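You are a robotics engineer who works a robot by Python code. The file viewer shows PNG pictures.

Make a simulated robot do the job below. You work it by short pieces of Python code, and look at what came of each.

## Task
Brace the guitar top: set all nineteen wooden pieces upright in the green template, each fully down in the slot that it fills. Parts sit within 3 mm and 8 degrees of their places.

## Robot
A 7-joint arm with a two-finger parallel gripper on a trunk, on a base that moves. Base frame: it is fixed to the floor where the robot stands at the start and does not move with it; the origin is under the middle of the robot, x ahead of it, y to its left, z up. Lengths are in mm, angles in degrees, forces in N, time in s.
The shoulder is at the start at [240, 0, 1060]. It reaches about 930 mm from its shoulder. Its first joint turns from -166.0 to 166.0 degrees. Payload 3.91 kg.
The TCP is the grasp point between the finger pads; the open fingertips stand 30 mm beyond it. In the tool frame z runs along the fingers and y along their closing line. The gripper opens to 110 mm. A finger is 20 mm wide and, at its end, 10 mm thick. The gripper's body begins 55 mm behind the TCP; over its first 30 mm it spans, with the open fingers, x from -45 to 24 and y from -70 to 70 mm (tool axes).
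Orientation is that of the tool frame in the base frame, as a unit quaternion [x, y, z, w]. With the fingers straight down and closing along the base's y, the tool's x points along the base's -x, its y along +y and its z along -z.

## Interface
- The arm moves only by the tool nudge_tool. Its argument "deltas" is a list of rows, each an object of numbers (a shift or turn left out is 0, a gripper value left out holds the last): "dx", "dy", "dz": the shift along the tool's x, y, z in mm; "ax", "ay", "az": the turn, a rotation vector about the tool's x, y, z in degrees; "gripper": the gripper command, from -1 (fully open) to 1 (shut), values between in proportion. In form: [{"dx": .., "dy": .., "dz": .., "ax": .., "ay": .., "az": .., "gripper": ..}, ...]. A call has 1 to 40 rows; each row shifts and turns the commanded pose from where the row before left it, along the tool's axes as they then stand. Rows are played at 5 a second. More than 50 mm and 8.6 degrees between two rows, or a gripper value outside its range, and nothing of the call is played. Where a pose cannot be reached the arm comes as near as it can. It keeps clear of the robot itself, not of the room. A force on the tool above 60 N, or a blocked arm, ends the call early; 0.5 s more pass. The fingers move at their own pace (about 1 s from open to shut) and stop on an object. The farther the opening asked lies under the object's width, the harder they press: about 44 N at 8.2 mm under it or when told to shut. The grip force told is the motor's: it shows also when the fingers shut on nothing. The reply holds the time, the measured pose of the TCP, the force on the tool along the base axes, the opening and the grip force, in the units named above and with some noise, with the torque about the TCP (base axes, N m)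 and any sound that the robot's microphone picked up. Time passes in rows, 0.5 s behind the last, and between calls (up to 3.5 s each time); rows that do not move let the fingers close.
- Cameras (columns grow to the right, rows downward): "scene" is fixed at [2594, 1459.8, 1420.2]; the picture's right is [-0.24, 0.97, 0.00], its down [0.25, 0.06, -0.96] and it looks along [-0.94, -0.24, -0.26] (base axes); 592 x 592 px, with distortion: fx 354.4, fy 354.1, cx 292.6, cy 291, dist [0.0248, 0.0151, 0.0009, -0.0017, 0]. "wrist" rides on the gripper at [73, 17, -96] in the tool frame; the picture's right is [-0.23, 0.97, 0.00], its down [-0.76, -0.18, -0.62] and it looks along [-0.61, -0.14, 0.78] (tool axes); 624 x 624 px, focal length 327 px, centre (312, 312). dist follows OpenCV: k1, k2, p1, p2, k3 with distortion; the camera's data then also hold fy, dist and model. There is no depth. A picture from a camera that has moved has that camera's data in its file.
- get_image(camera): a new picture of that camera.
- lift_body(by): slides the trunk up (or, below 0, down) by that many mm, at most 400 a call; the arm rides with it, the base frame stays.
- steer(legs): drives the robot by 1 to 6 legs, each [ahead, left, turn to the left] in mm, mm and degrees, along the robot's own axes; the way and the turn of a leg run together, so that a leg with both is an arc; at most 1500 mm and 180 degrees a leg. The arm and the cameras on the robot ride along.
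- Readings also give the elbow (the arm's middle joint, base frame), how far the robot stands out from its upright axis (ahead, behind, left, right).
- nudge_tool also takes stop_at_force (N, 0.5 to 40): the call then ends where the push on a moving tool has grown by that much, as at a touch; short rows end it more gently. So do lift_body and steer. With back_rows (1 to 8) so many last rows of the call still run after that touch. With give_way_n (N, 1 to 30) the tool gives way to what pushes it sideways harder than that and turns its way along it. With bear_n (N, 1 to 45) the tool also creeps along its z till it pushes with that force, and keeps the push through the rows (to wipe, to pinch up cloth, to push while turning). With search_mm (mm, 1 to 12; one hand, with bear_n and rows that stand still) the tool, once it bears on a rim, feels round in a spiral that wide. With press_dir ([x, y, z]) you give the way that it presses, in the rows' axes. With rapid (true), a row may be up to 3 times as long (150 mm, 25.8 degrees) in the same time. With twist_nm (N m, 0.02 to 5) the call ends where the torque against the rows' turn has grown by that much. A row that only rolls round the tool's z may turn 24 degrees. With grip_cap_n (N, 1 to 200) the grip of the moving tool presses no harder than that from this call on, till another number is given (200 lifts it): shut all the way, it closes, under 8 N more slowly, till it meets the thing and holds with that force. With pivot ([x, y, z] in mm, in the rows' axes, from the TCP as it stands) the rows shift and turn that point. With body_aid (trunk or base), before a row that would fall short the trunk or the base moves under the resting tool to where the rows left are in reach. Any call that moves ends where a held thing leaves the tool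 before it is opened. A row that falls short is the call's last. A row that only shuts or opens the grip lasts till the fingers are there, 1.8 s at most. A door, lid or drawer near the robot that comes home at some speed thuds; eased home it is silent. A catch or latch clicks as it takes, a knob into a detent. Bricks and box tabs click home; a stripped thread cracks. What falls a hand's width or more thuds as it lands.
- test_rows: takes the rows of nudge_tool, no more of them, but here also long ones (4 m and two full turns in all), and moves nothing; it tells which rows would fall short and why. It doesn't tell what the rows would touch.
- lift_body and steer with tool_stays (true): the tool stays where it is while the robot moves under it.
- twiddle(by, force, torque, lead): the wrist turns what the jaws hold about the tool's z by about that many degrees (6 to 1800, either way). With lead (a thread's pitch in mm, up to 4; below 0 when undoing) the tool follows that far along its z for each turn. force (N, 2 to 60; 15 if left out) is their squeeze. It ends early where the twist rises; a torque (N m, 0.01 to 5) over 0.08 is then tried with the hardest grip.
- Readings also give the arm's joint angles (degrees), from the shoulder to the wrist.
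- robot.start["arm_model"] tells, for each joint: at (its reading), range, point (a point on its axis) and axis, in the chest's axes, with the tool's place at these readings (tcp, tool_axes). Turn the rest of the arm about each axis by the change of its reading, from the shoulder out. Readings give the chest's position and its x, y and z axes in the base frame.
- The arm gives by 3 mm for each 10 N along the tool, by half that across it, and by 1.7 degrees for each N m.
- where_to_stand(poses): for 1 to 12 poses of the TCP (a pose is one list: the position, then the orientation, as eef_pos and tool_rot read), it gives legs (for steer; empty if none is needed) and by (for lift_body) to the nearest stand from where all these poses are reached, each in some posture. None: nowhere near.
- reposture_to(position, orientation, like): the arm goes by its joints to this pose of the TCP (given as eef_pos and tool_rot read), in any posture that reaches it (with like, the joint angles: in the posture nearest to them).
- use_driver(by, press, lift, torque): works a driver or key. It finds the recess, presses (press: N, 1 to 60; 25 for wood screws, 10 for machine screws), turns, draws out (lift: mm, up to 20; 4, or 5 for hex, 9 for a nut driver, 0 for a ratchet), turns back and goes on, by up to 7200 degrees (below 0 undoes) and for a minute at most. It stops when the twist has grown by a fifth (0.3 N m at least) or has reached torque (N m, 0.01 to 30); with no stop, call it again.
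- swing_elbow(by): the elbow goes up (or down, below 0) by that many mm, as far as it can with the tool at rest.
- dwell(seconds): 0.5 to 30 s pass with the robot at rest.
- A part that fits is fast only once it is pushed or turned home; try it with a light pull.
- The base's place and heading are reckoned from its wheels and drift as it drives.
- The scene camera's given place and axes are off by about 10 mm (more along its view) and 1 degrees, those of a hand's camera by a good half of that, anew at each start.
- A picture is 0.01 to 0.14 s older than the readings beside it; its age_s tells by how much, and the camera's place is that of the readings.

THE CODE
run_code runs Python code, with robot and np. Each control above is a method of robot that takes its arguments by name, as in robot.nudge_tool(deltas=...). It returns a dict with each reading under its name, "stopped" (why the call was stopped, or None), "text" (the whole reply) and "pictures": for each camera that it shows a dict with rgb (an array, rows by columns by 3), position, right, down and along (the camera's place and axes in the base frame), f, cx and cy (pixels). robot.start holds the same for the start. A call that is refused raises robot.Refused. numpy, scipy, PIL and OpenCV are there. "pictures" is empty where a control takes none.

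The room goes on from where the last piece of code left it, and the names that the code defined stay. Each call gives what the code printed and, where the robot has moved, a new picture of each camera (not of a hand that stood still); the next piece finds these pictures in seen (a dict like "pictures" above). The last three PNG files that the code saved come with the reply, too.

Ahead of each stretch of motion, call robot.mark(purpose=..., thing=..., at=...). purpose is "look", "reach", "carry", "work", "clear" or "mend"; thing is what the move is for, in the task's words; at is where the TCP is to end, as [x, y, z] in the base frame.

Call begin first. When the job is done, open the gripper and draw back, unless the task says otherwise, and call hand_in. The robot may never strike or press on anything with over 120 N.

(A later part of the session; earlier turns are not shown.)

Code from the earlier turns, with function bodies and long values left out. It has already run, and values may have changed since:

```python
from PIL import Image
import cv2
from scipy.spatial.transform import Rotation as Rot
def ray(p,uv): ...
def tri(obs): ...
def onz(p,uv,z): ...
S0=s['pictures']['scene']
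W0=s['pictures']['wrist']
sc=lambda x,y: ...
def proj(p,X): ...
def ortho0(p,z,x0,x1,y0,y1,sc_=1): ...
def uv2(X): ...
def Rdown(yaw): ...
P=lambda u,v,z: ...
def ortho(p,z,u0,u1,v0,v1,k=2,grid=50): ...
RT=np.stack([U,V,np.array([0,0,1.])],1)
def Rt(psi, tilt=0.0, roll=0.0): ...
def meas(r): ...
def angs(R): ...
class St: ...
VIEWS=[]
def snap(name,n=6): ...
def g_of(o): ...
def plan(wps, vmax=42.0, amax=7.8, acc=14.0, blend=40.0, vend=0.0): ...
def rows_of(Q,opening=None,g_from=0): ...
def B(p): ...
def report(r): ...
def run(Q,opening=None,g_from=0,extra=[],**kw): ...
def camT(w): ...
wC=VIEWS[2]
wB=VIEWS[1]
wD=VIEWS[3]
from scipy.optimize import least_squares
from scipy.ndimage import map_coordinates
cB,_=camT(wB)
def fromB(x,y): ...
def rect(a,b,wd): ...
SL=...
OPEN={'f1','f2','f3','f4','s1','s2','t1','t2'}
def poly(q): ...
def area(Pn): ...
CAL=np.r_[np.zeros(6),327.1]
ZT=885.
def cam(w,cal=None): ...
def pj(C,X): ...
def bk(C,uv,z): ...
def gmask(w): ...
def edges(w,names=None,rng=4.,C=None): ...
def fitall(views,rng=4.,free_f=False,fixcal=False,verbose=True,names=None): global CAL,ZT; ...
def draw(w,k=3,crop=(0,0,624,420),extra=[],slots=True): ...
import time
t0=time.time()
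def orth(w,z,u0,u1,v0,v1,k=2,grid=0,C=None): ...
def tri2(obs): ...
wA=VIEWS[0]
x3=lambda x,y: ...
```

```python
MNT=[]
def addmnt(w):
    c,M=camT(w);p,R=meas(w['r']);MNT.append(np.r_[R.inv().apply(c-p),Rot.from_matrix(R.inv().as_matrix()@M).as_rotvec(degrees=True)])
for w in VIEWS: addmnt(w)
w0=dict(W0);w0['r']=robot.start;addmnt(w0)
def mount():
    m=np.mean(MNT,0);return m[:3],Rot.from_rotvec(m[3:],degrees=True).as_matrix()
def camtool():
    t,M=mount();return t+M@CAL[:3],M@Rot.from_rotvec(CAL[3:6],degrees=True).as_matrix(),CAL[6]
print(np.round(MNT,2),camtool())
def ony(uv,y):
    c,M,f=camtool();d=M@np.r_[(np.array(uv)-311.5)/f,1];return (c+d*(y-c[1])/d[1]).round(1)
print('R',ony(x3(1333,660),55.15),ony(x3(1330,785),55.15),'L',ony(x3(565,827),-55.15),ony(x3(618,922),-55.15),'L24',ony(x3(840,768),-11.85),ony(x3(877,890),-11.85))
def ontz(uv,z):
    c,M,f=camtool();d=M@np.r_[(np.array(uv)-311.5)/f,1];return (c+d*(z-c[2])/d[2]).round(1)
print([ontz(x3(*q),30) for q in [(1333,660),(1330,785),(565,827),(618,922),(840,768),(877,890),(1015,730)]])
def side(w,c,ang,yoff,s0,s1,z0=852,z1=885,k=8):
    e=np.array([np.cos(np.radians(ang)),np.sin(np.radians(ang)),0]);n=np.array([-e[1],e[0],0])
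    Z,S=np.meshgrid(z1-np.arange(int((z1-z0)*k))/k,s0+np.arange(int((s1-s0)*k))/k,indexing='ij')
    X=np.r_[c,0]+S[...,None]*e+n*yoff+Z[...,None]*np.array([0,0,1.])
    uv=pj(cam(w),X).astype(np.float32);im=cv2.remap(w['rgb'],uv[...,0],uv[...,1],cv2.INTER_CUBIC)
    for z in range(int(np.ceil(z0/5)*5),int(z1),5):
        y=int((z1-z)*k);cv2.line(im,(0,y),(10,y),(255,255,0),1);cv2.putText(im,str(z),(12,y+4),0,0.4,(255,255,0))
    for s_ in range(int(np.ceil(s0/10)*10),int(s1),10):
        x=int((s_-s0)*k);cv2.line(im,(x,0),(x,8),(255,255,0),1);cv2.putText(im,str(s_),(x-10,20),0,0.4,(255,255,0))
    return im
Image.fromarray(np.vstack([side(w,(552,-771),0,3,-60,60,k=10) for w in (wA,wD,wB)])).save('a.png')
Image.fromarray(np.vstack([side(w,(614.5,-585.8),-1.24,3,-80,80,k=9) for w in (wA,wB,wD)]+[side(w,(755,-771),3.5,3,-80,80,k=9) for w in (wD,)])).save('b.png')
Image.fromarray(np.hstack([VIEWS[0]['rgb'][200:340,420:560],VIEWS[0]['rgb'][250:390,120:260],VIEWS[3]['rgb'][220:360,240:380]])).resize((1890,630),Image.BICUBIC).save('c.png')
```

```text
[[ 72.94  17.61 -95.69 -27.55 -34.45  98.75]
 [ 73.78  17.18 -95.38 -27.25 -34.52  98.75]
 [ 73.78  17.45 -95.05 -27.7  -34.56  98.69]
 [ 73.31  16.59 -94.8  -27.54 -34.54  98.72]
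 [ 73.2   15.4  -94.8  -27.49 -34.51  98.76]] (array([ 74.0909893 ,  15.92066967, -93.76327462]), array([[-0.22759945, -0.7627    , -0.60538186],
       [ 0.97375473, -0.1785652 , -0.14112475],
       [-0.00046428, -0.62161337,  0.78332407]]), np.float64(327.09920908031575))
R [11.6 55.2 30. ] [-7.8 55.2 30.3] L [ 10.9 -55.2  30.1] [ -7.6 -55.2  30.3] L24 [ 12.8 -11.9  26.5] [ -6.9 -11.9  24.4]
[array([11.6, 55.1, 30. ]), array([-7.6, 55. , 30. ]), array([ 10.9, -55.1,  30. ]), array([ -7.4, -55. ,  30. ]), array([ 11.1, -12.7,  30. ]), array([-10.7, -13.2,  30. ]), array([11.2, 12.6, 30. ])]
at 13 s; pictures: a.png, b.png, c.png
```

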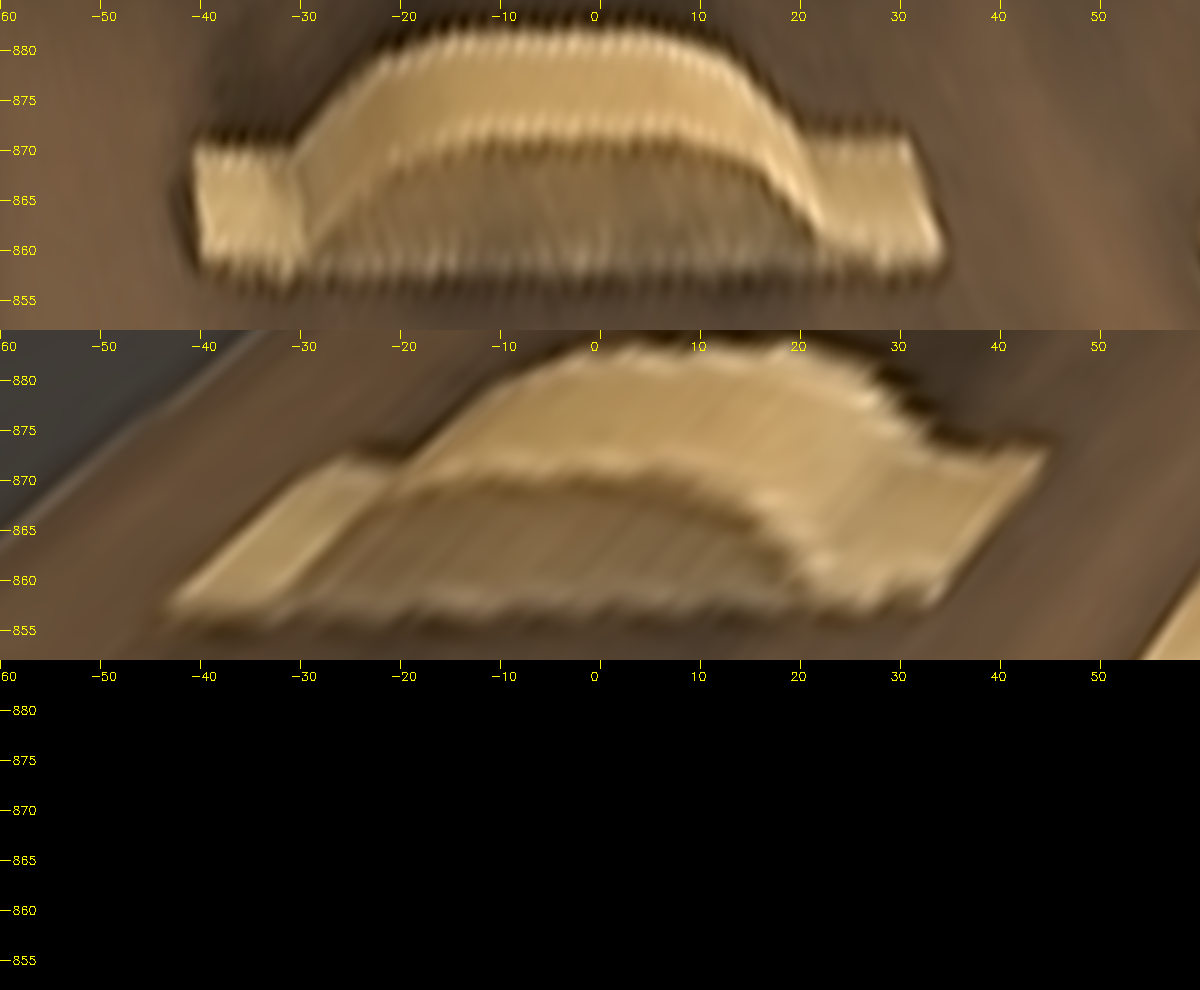

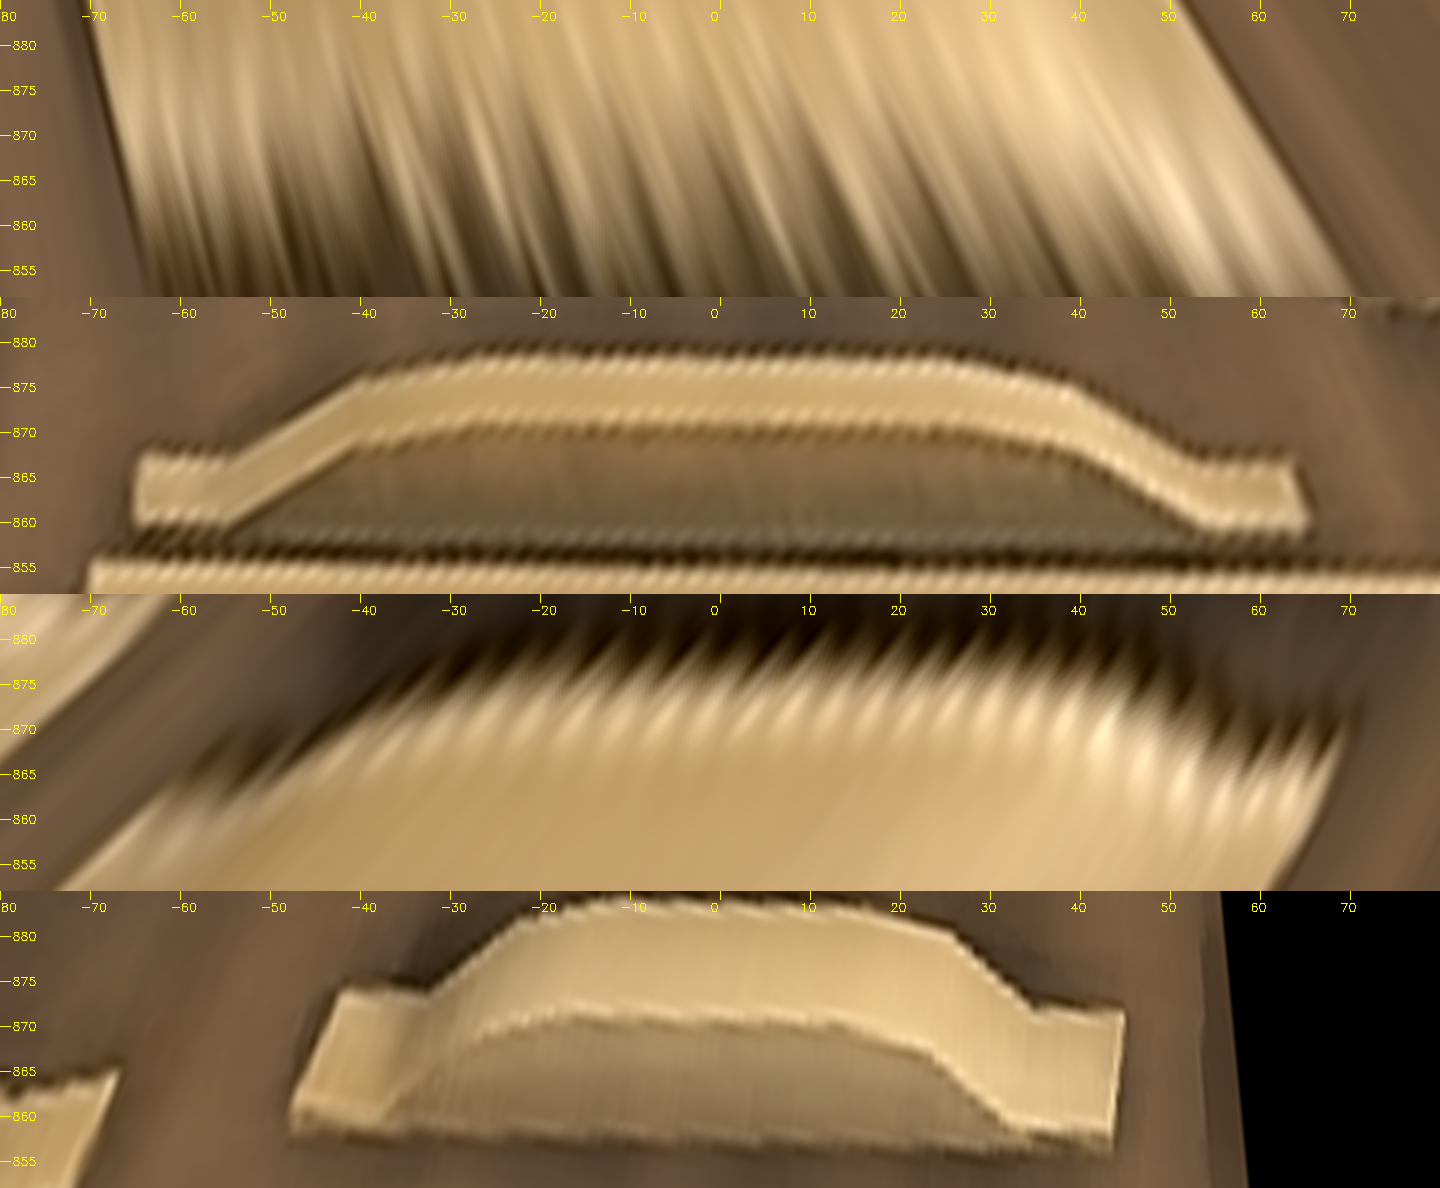

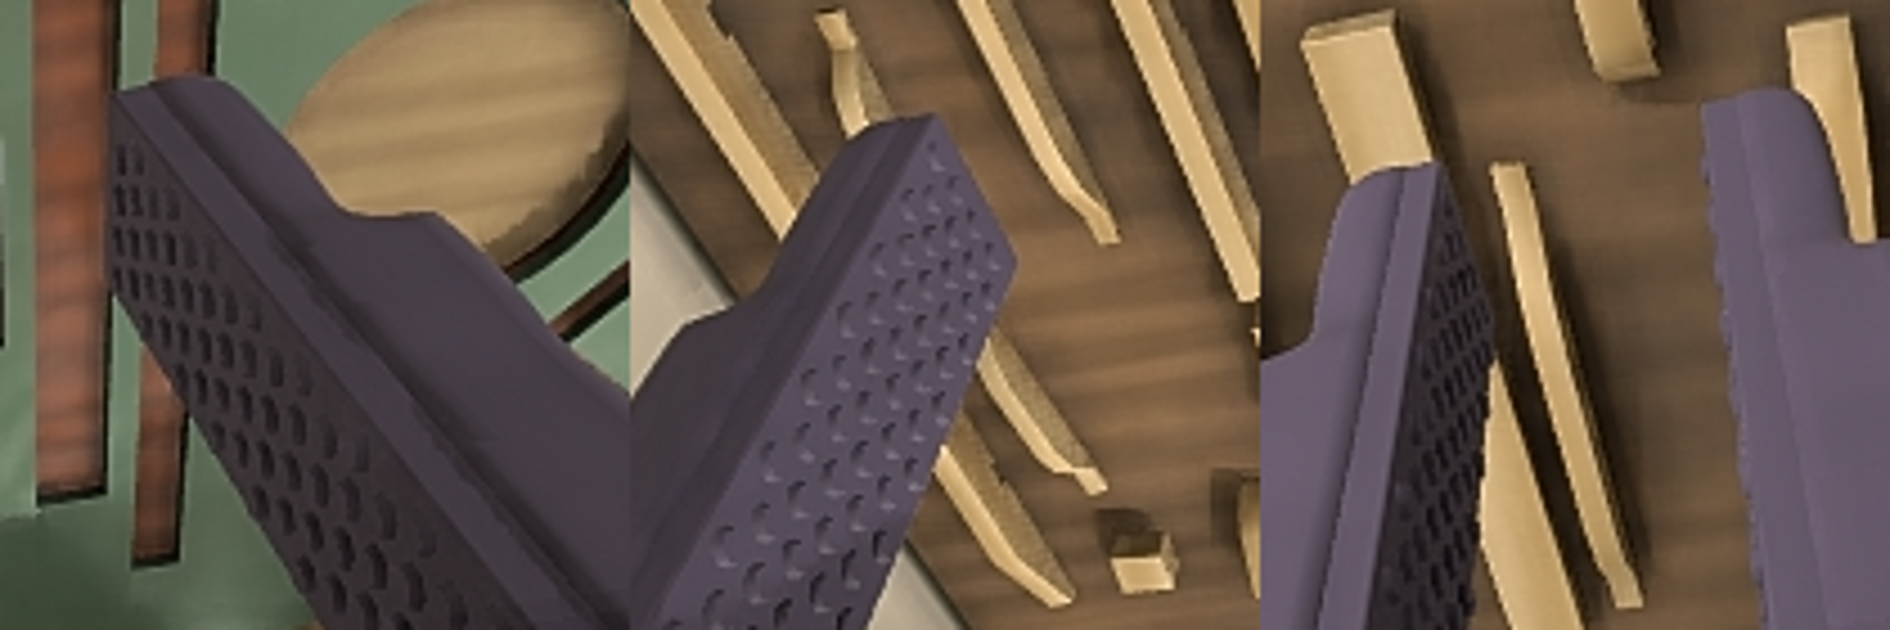

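```python
cA=cam(wA)[0];cD=cam(wD)[0];ZTAB=857.6;ZB=875.5
def fo(c,x,y,z=860):
    q=np.array([900-y/3.6,-520-x/3.6]);return c[:2]+(q-c[:2])*(c[2]-z)/(c[2]-866)
def pc(a,b,W,H,he,kind,z0=ZTAB):
    d=b-a;return dict(q=np.r_[(a+b)/2,np.degrees(np.arctan2(d[1],d[0])),np.linalg.norm(d),W,H,he],kind=kind,z0=z0)
fa=lambda x,y,z=860:fo(cA,x,y,z);fd=lambda x,y,z=860:fo(cD,x,y,z)
PC=dict(sA=pc(fa(215,1555),fa(214,1349),6,13,2,'thin'),sB=pc(fa(321,1566),fa(325,1360),6,13,2,'thin'),
 t1=pc(fa(232,1266),fa(239,804),6,13,2,'thin'),t2=pc(fa(708,1473),fa(720,728),6,13,2,'thin'),
 fLa=pc(fa(251,487),fa(381,181),6,13,2,'thin'),fLb=pc(fd(904,687),fa(878,378),6,13,2,'thin'),
 fSa=pc(fa(889,1399),fa(891,1136),6,13,2,'thin'),fSb=pc(fa(871,1042),fd(893,758),6,13,2,'thin'),
 flat=pc(fa(159,1274,866),fa(165,662,866),17,8.3,8.3,'box'),
 ha=pc(fa(339,763),fa(341,559),10,11,3,'arch'),hb=pc(fa(688,356),fa(740,143),10,11,3,'arch'),
 trans=pc(fa(439,1560),fa(470,745),11,17,3,'long'),XA=pc(fa(568,1494,862),fa(588,97,862),8,18,4,'long'),XB=pc(fa(990,1499,862),fa(1008,196,862),8,18,4,'long'),
 c1=pc(fa(878,262,868.5),fa(892,194,868.5),17,11,11,'box'))
PC['c2']=dict(q=np.array([846.5,-492.5,2.,17,17,11,11]),kind='box',z0=ZB)
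PC['neck']=dict(q=np.array([853,-446,89.,57,25,60,60]),kind='box',z0=ZB)
PC['tail']=dict(q=np.array([853,-358,89.,75,15,70,70]),kind='box',z0=ZB)
def segs(P_,q=None):
    q=P_['q'] if q is None else q;L,Wd,H,he=q[3]/2,q[4]/2,q[5],q[6];k=P_['kind'];S=[]
    if k=='box': he=H
    for sg in (1,-1):
        S.append(((sg*L,-Wd,he),(sg*L,Wd,he),(sg,0,0)))
        m={'box':L,'thin':max(L-38,0.3*L) if L>40 else 0.25*L,'arch':L*.35,'long':L-55}[k]
        S.append(((-m,sg*Wd,H),(m,sg*Wd,H),(0,sg,0)))
        if k=='thin':
            for s2 in (1,-1): S.append(((s2*(L-9),sg*Wd,he),(s2*L,sg*Wd,he),(0,sg,0)))
    S=np.array(S,float);Rm=Rot.from_euler('z',q[2],degrees=True).as_matrix();S=S@Rm.T;S[:,:2]+=np.r_[q[:2],P_['z0']]
    return S
def bedges(w,S,rng=3.,C=None,sign=1,step=1.5):
    C=C or cam(w);m=gmask(w);out=[]
    if '_g' not in w: w['_g']=w['rgb'].astype(float)@np.array([.5,.4,.1])
    for i,(a,b,n) in enumerate(S):
        L=np.linalg.norm(b-a);e=(b-a)/L;X=a+np.linspace(1.,L-1.,int(np.clip(L/step,4,60)))[:,None]*e
        p0=pj(C,X);te=pj(C,X+e)-p0;te/=np.linalg.norm(te,axis=1,keepdims=True)+1e-9;nn=np.c_[te[:,1],-te[:,0]]
        nn*=np.sign(((pj(C,X+n)-p0)*nn).sum(1))[:,None]
        for p_,n_ in zip(p0,nn):
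            if not(5<p_[0]<618 and 5<p_[1]<618) or m[int(p_[1]),int(p_[0])]: continue
            ss=np.arange(-rng-.6,rng+.61,.1);xy=p_+ss[:,None]*n_
            G=map_coordinates(w['_g'],[xy[:,1],xy[:,0]],order=1);dg=sign*(G[:-12]-G[12:]);s2=ss[6:-6]
            j=np.argmax(dg*np.exp(-(s2/(rng*1.3))**2))
            while 0<j<len(dg)-1 and max(dg[j-1],dg[j+1])>dg[j]: j+=1 if dg[j+1]>dg[j-1] else -1
            if dg[j]<14 or j in (0,len(dg)-1): continue
            sl=slice(max(j-7,0),j+8);wt=np.maximum(dg[sl]-dg[j]*.6,0)
            out.append((i,*(p_+n_*(wt@s2[sl])/wt.sum())))
    return np.array(out).reshape(-1,3)
def segres(C,S,E):
    i=E[:,0].astype(int);c,M,f=C;d=np.c_[(E[:,1:]-311.5)/f,np.ones(len(E))]@M.T
    N=np.cross(S[i,0]-c,S[i,1]-c);N/=np.linalg.norm((N@M)[:,:2],axis=1,keepdims=True)
    return (N*d).sum(1)*f
def fitpc(k,views,rngs=(4,2.5,1.5),sig=(20,20,20,10,1,4,1),verbose=True,sf=None):
    P_=PC[k];sf=sf or segs;q0=P_['q'].copy()
    for rg in rngs:
        E=[bedges(w,sf(P_),rg) for w in views]
        f=lambda q:np.r_[np.concatenate([segres(cam(w),sf(P_,q),e) for w,e in zip(views,E) if len(e)]),(q-q0)/np.array(sig)*.5]
        sol=least_squares(f,P_['q'],loss='soft_l1',f_scale=.3);P_['q']=sol.x
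    if verbose: print(k,P_['q'].round(2),[len(e) for e in E],round(float(np.median(abs(sol.fun))*1.48),2))
def pcl(ks=None): return [(s_[:2],(0,255,255)) for k in (ks or PC) for s_ in (PC[k].get('sf') or segs)(PC[k])]
for k in PC:
    if k not in ('neck','tail'): fitpc(k,VIEWS)
Image.fromarray(draw(wA,3,extra=pcl(),slots=False)).save('a.png');Image.fromarray(draw(wD,3,extra=pcl(),slots=False)).save('b.png')
print('neck top',tri2([(wC,x3(355,264)),(wA,x3(1276,1062))]))
Image.fromarray(draw(wC,4,crop=(0,0,320,320),extra=pcl(),slots=False)).save('c.png')
```

```text
sA [ 497.34 -580.      0.53   58.09    7.13   12.53    1.98] [49, 15, 0, 8] 0.21
sB [ 494.1  -610.68   -1.27   58.06    7.04   14.83    2.81] [46, 0, 0, 2] 0.17
t1 [ 614.61 -585.57   -0.87  130.21    7.22   14.17    2.81] [100, 100, 0, 100] 0.25
t2 [ 596.21 -720.28   -0.85  209.89    6.92   15.68    4.02] [152, 3, 0, 130] 0.18
fLa [ 811.88 -608.5   -24.24   92.24    6.87   13.4     3.26] [64, 0, 0, 50] 0.2
fLb [ 752.99 -770.77    4.24   91.98    6.98   14.84    3.25] [52, 16, 0, 68] 0.21
fSa [ 549.24 -770.89   -0.2    74.16    7.17   14.4     2.55] [56, 0, 0, 42] 0.22
fSb [ 649.91 -767.69   -4.44   74.08    7.07   15.13    3.35] [15, 0, 0, 54] 0.26
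flat [ 630.99 -564.52   -0.63  169.81   17.78    7.88    8.3 ] [142, 142, 0, 84] 0.27
ha [ 720.45 -614.49    1.42   55.81   11.08   14.23    2.83] [40, 40, 0, 40] 0.21
hb [ 837.6  -721.18  -10.14   61.9    11.11   11.28    2.69] [32, 7, 0, 7] 0.16
trans [ 581.3  -648.11   -2.14  229.74   12.09   16.66    2.98] [136, 31, 0, 8] 0.17
XA [ 681.72 -681.23   -0.8   392.61    8.98   18.44    4.  ] [121, 64, 0, 103] 0.26
XB [ 666.71 -797.58   -0.78  365.42    8.91   21.52    3.99] [80, 0, 0, 120] 0.17
c1 [ 832.09 -763.32   -7.06   17.69   18.29   12.4    11.  ] [46, 17, 0, 0] 0.17
c2 [ 847.75 -493.54    5.25   17.37   17.51   12.3    11.  ] [0, 0, 44, 44] 0.19
neck top (array([ 898.2, -466.9,  828.8]), [6.79, 6.79])
at 13 s; pictures: a.png, b.png, c.png
```

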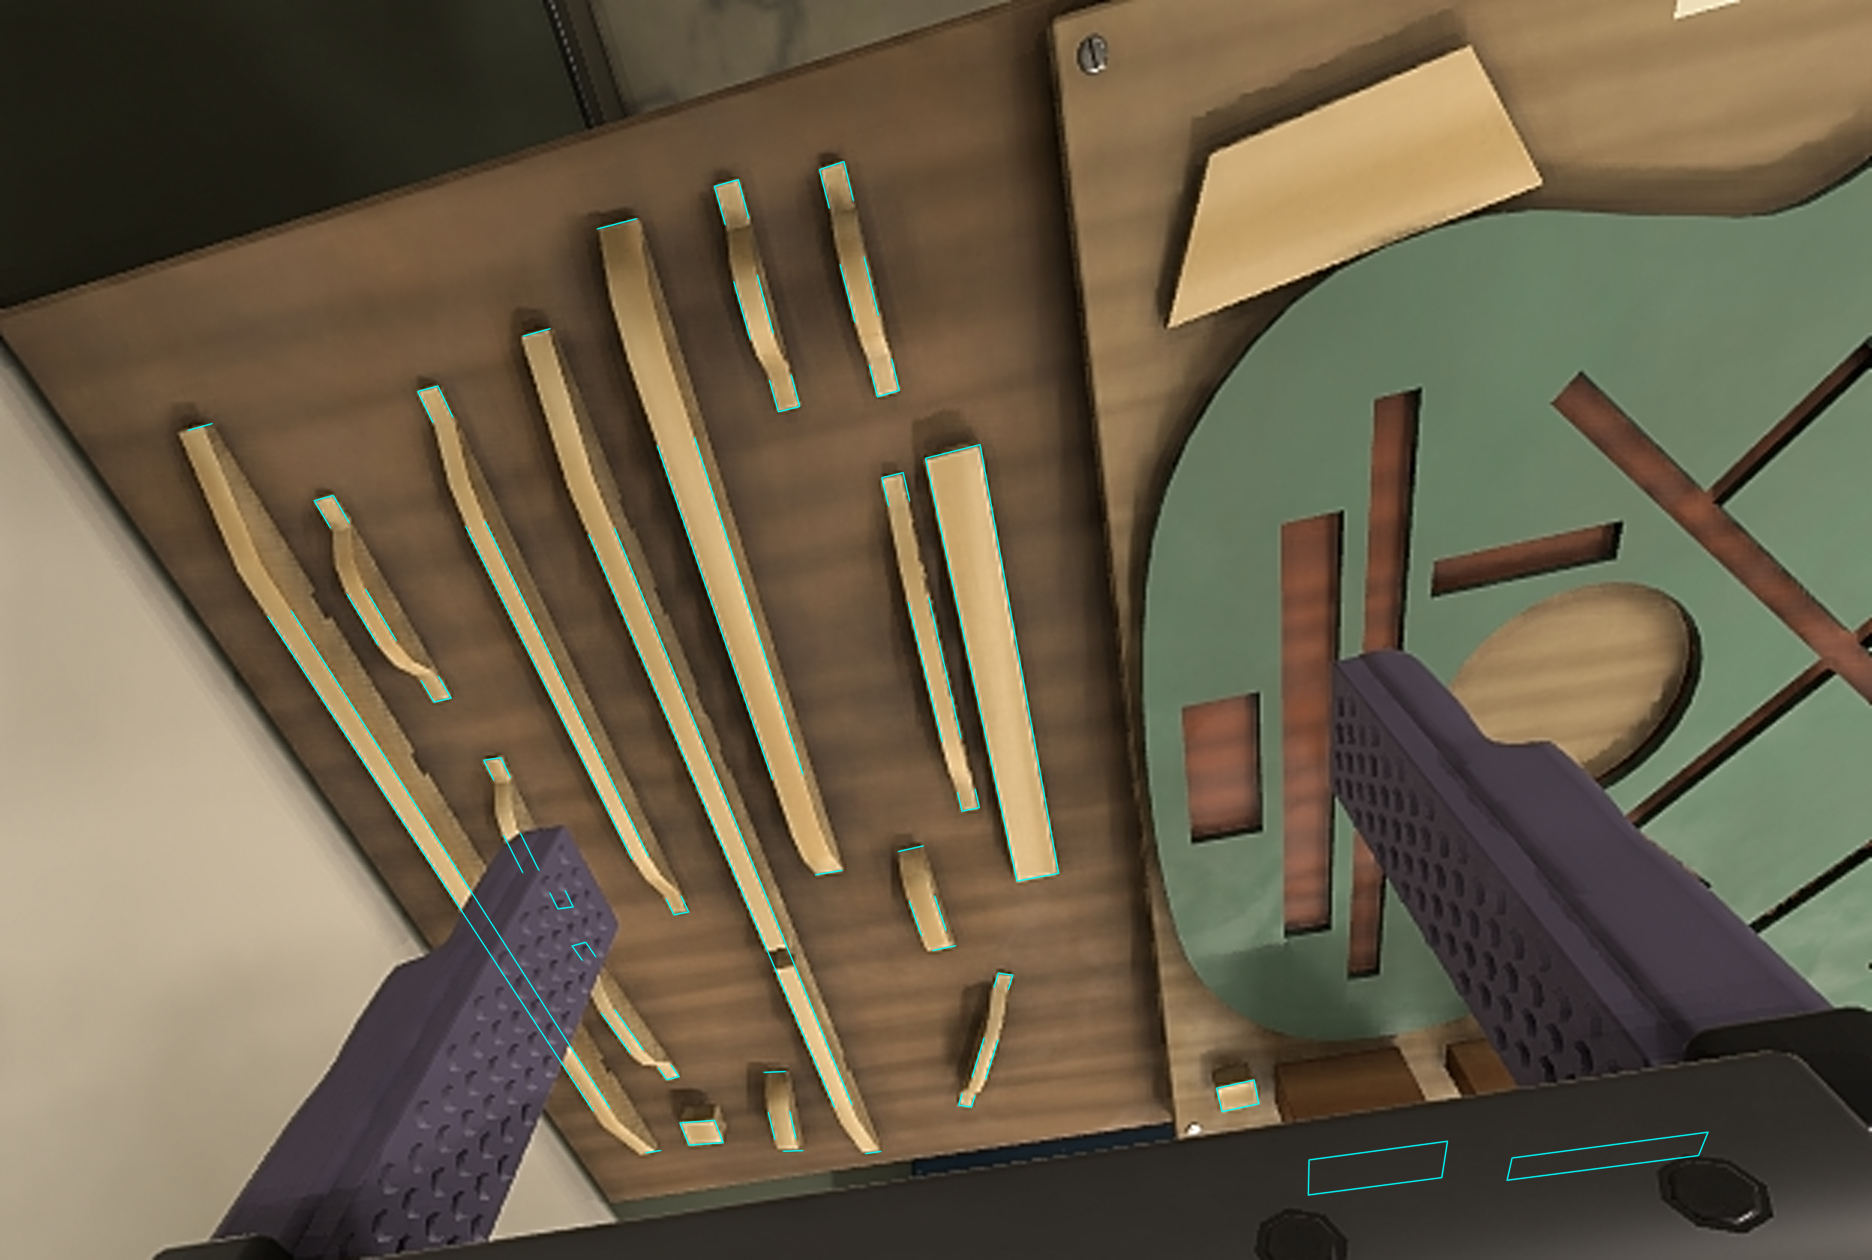

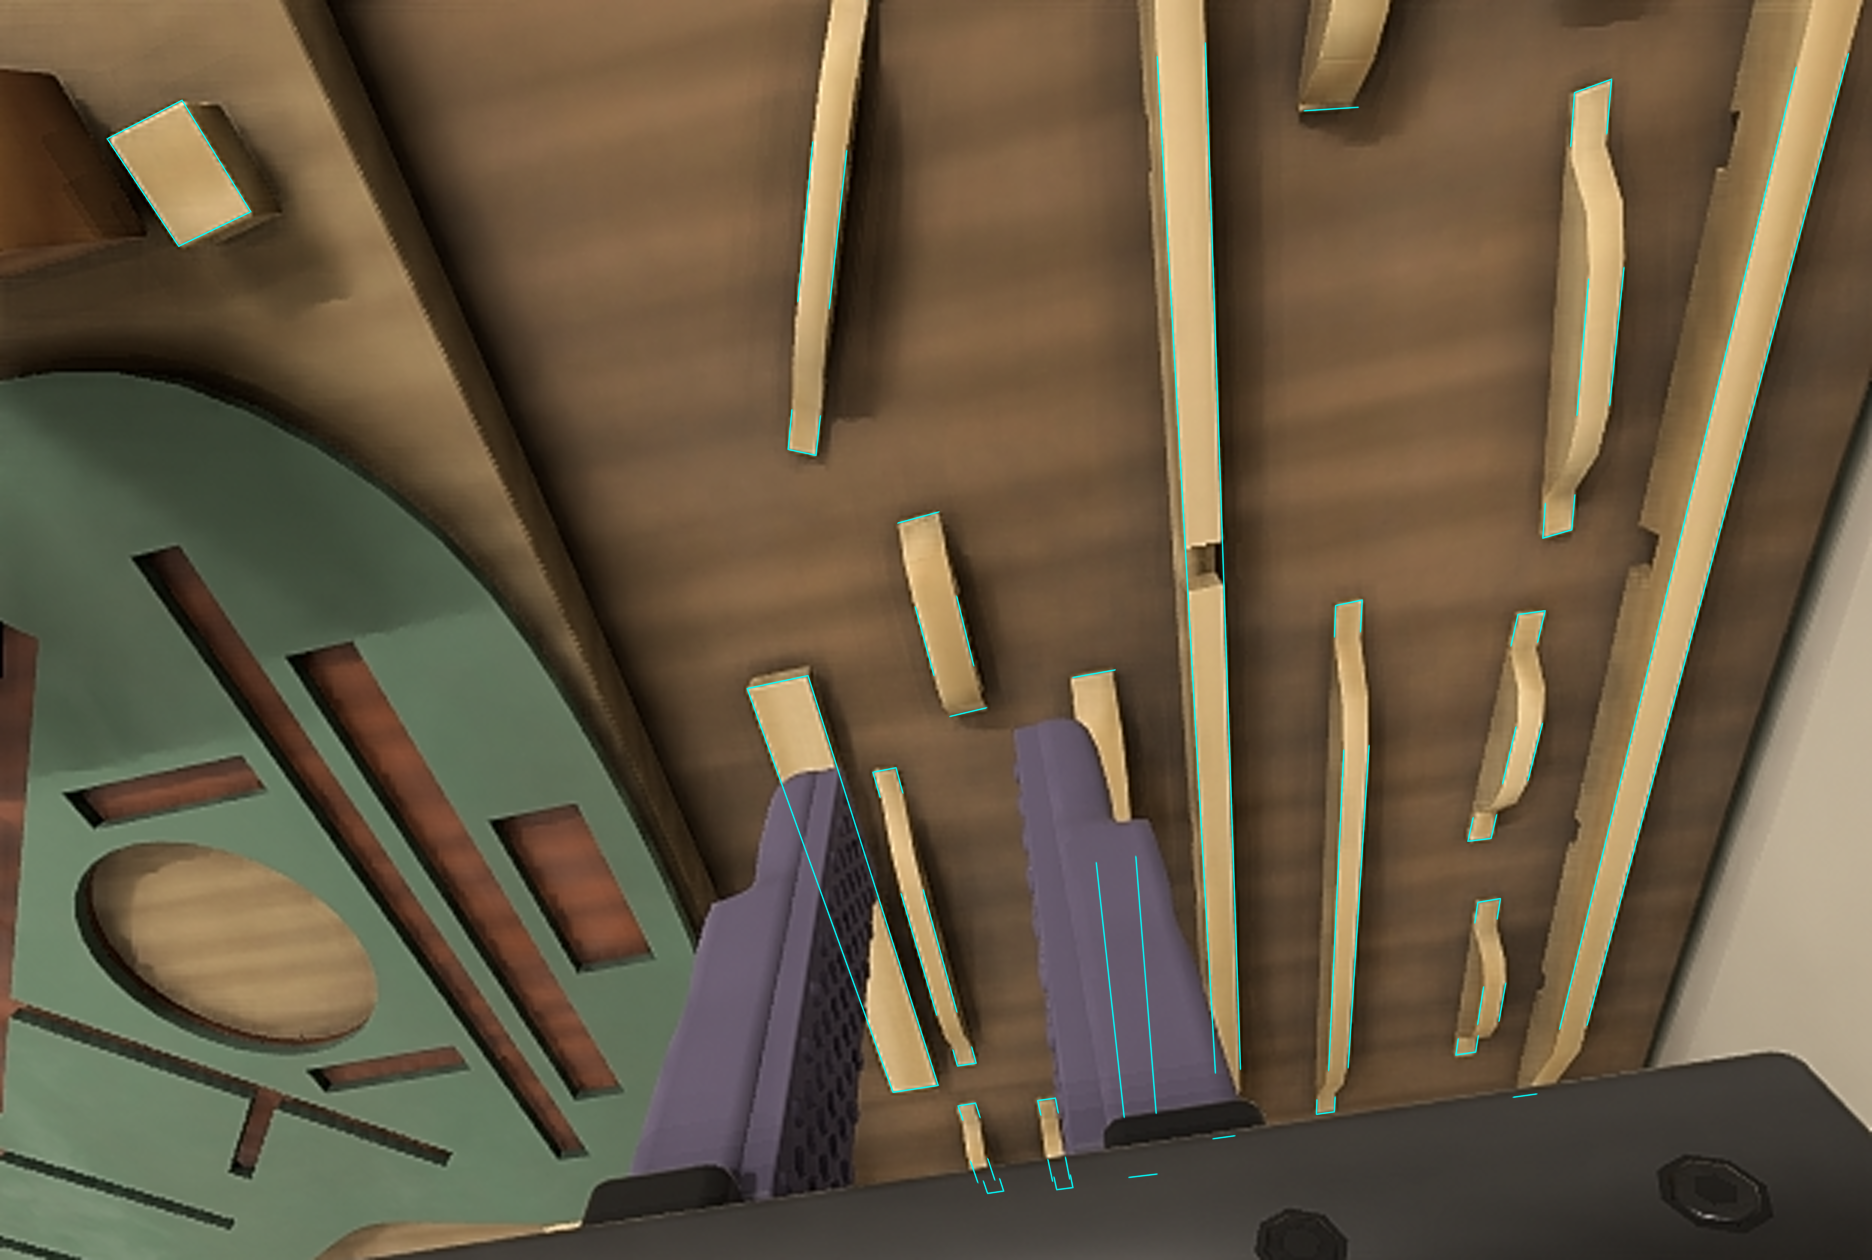

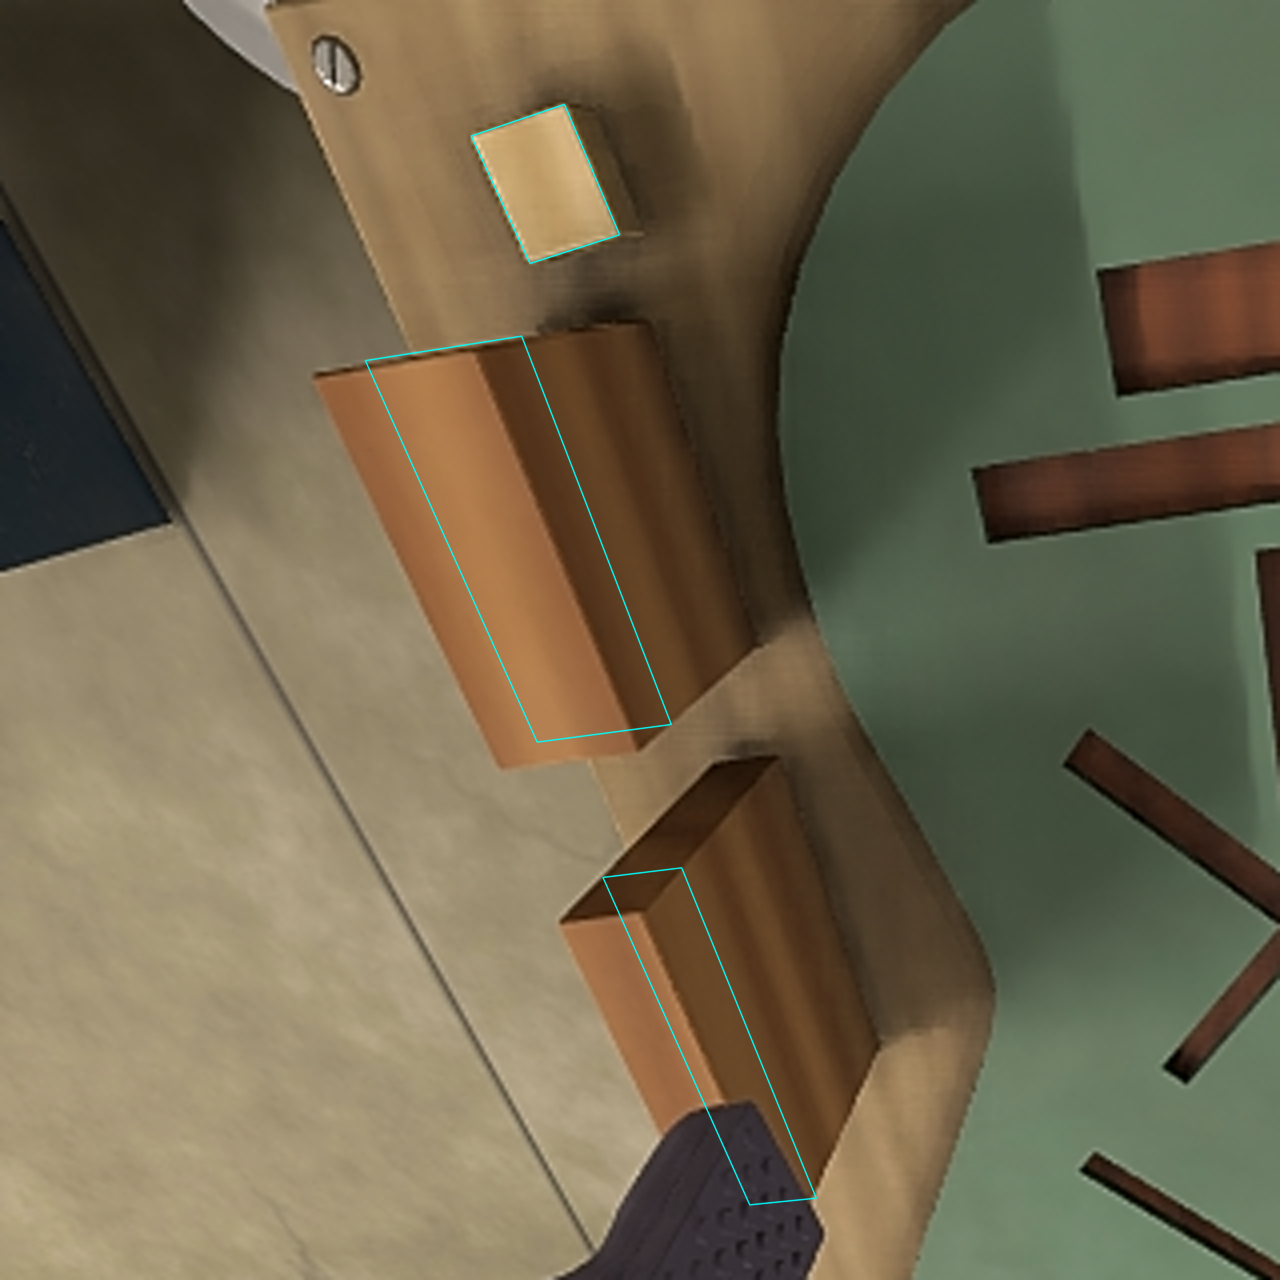

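```python
def tpose(w):
    c,M=camT(w);t,Mm=mount();R=Rot.from_matrix(M@Mm.T);return c-R.apply(t),R
for w in VIEWS:
    p,R=tpose(w);print(w['name'],p.round(2),np.round(angs(R),2))
def ontx(uv,x):
    c,M,f=camtool();d=M@np.r_[(np.array(uv)-311.5)/f,1];return (c+d*(x-c[0])/d[0]).round(1)
print('finger R outer',[ontx(x3(*q),11.3) for q in [(1015,730),(1070,722),(1100,780),(1113,820),(1148,820),(1190,975),(1235,1100)]])
print('finger L outer',[ontx(x3(*q),11.3) for q in [(840,768),(790,782),(765,830),(752,890),(712,905),(680,1020),(635,1170)]])
print('body',[ontz(q,-55) for q in [(50,430),(598,352),(0,500),(623,385)]])
w0['name']='W0'
C0=cam(w0)
print('wall base',[bk(C0,q,0).round() for q in [(30,21),(140,106),(265,204)]],[bk(C0,q,0).round() for q in [(30,30),(140,116),(265,215)]])
print('table corner',bk(C0,(229.5,389),ZTAB).round(),bk(cam(wA),(0,104),ZTAB).round(),bk(cam(wA),x3(612,1200),ZTAB).round())
print('paint line', [[bk(C0,q,z).round() for q in [(0,282),(228,389)]] for z in (800,850,900)])
print([[bk(cam(wD),x3(*q),z).round() for q in [(1648,1068),(1870,415)]] for z in (800,850,900)])
print('cabinet',[ (RT.T@(ray(S0,q)[0]+ray(S0,q)[1]*((-730-(RT.T@ray(S0,q)[0])[1])/(RT.T@ray(S0,q)[1])[1]))).round() for q in [(72,178),(82,243)]])
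Image.fromarray(W0['rgb'][0:420,0:400]).resize((1200,1260),Image.BICUBIC).point(lambda x:min(255,int(255*(x/255)**.55))).save('a.png')
```

```text
A [ 547.46 -567.96 1113.21] [-0.35  0.04  0.04]
B [ 639.99 -247.33 1132.02] [-0.09 14.77  0.11]
C [ 738.83 -398.57 1080.79] [95.12  0.    0.14]
D [ 743.93 -618.72 1030.9 ] [-179.88   -0.03    0.  ]
finger R outer [array([11.3, 12.6, 29.8]), array([11.3, 20.1, 28.8]), array([11.3, 22. , 12.2]), array([11.3, 22.2,  2.8]), array([11.3, 26. ,  1.4]), array([ 11.3,  25.3, -25.3]), array([ 11.3,  25.8, -40.7])]
finger L outer [array([ 11.3, -12.5,  29.5]), array([ 11.3, -19.8,  28.5]), array([ 11.3, -21.9,  16.6]), array([ 11.3, -21.6,   2.9]), array([ 11.3, -26.4,   1.4]), array([ 11.3, -26.2, -18.8]), array([ 11.3, -26.2, -38.2])]
body [array([ 25.5, -52.4, -55. ]), array([ 24.7,  53.8, -55. ]), array([ -1.3, -90.8, -55. ]), array([ 14.2,  60.9, -55. ])]
wall base [array([-372., -862.,    0.]), array([ -60., -858.,    0.]), array([ 420., -855.,    0.])] [array([-367., -883.,    0.]), array([ -49., -884.,   -0.]), array([ 444., -889.,    0.])]
table corner [ 445. -830.  858.] [ 443. -835.  858.] [ 889. -844.  858.]
paint line [[array([  86., -908.,  800.]), array([ 474., -902.,  800.])], [array([ 107., -846.,  850.]), array([ 447., -841.,  850.])], [array([ 129., -784.,  900.]), array([ 421., -780.,  900.])]]
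[[array([ 412., -887.,  800.]), array([ 697., -892.,  800.])], [array([ 475., -848.,  850.]), array([ 715., -852.,  850.])], [array([ 537., -809.,  900.]), array([ 734., -813.,  900.])]]
cabinet [array([ 354., -730., 1508.]), array([ 384., -730., 1121.])]
at 13 s; pictures: a.png
```

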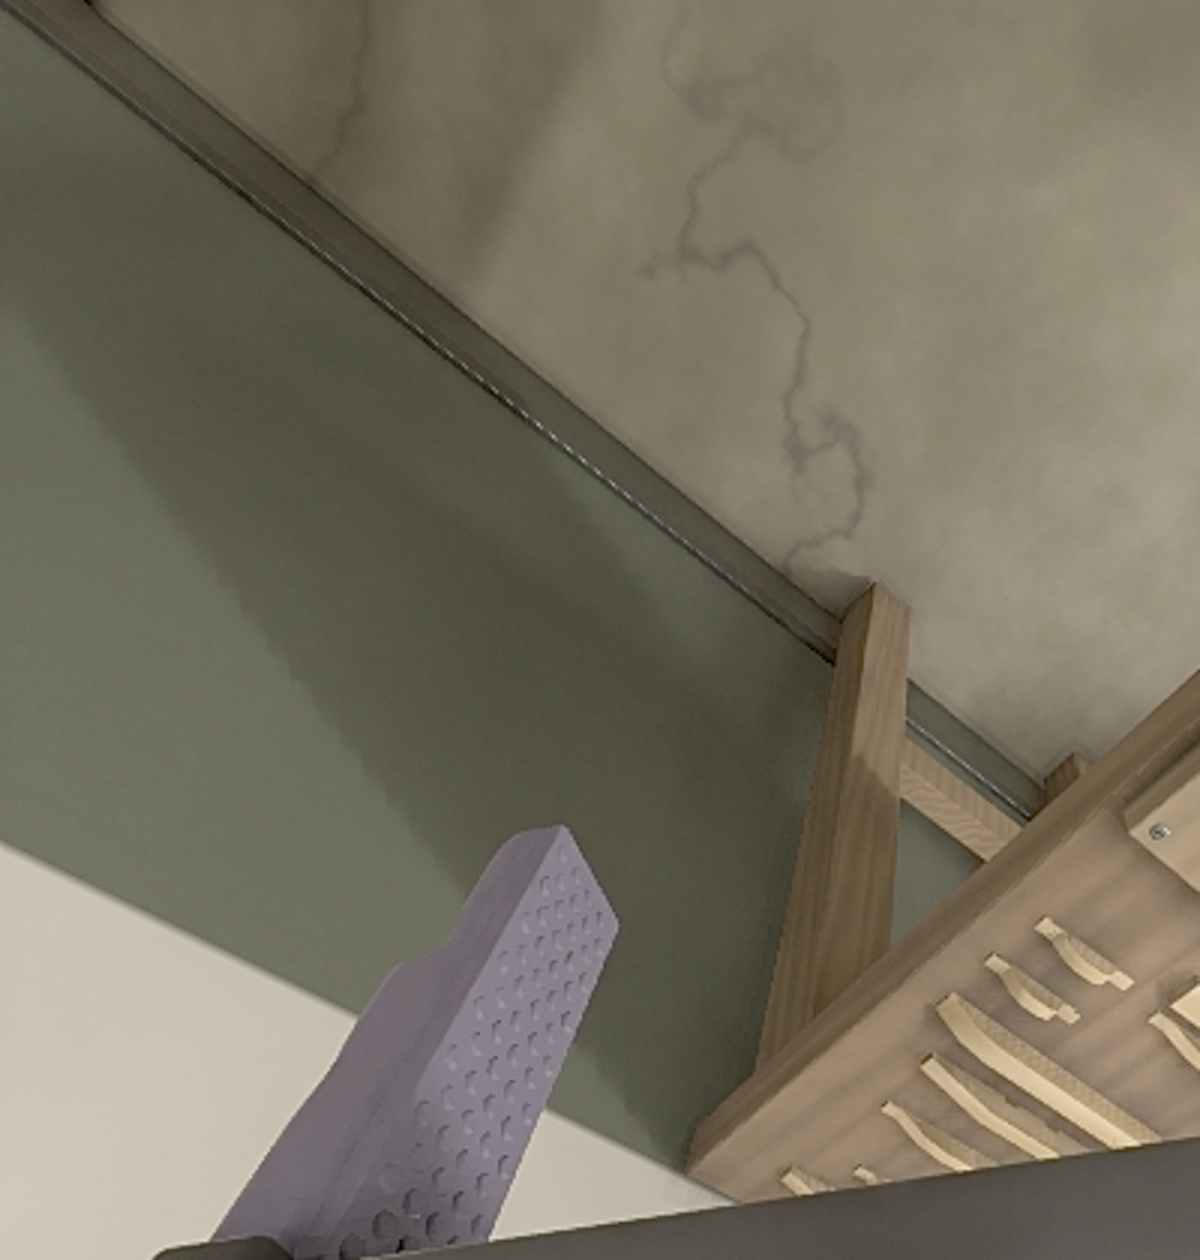

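```python
def ssnap(n=8):
    g=[robot.get_image(camera='scene')['pictures']['scene'] for i in range(n)]
    w=dict(g[0]);w['rgb']=np.mean([q['rgb'].astype(float) for q in g],0).round().astype(np.uint8);return w
S2=ssnap()
print('base',[bk(C0,q,0).round() for q in [(30,2),(157,103),(280,207)]])
im=Image.fromarray(S2['rgb']).crop((0,150,240,390)).resize((1440,1440),Image.BICUBIC).point(lambda x:min(255,int(255*(x/255)**.7)));im.save('a.png')
print(proj(S2,RT@np.array([889,-844,ZTAB])),proj(S2,RT@np.array([443,-835,ZTAB])),proj(S2,RT@np.array([744,-619,1001])))
```

```text
base [array([-381., -820.,    0.]), array([ -24., -815.,    0.]), array([ 469., -827.,    0.])]
[ 48.0571155  308.43882865] [ 67.44966592 287.52499016] [ 98.64474841 271.64572862]
at 13 s; pictures: a.png
```

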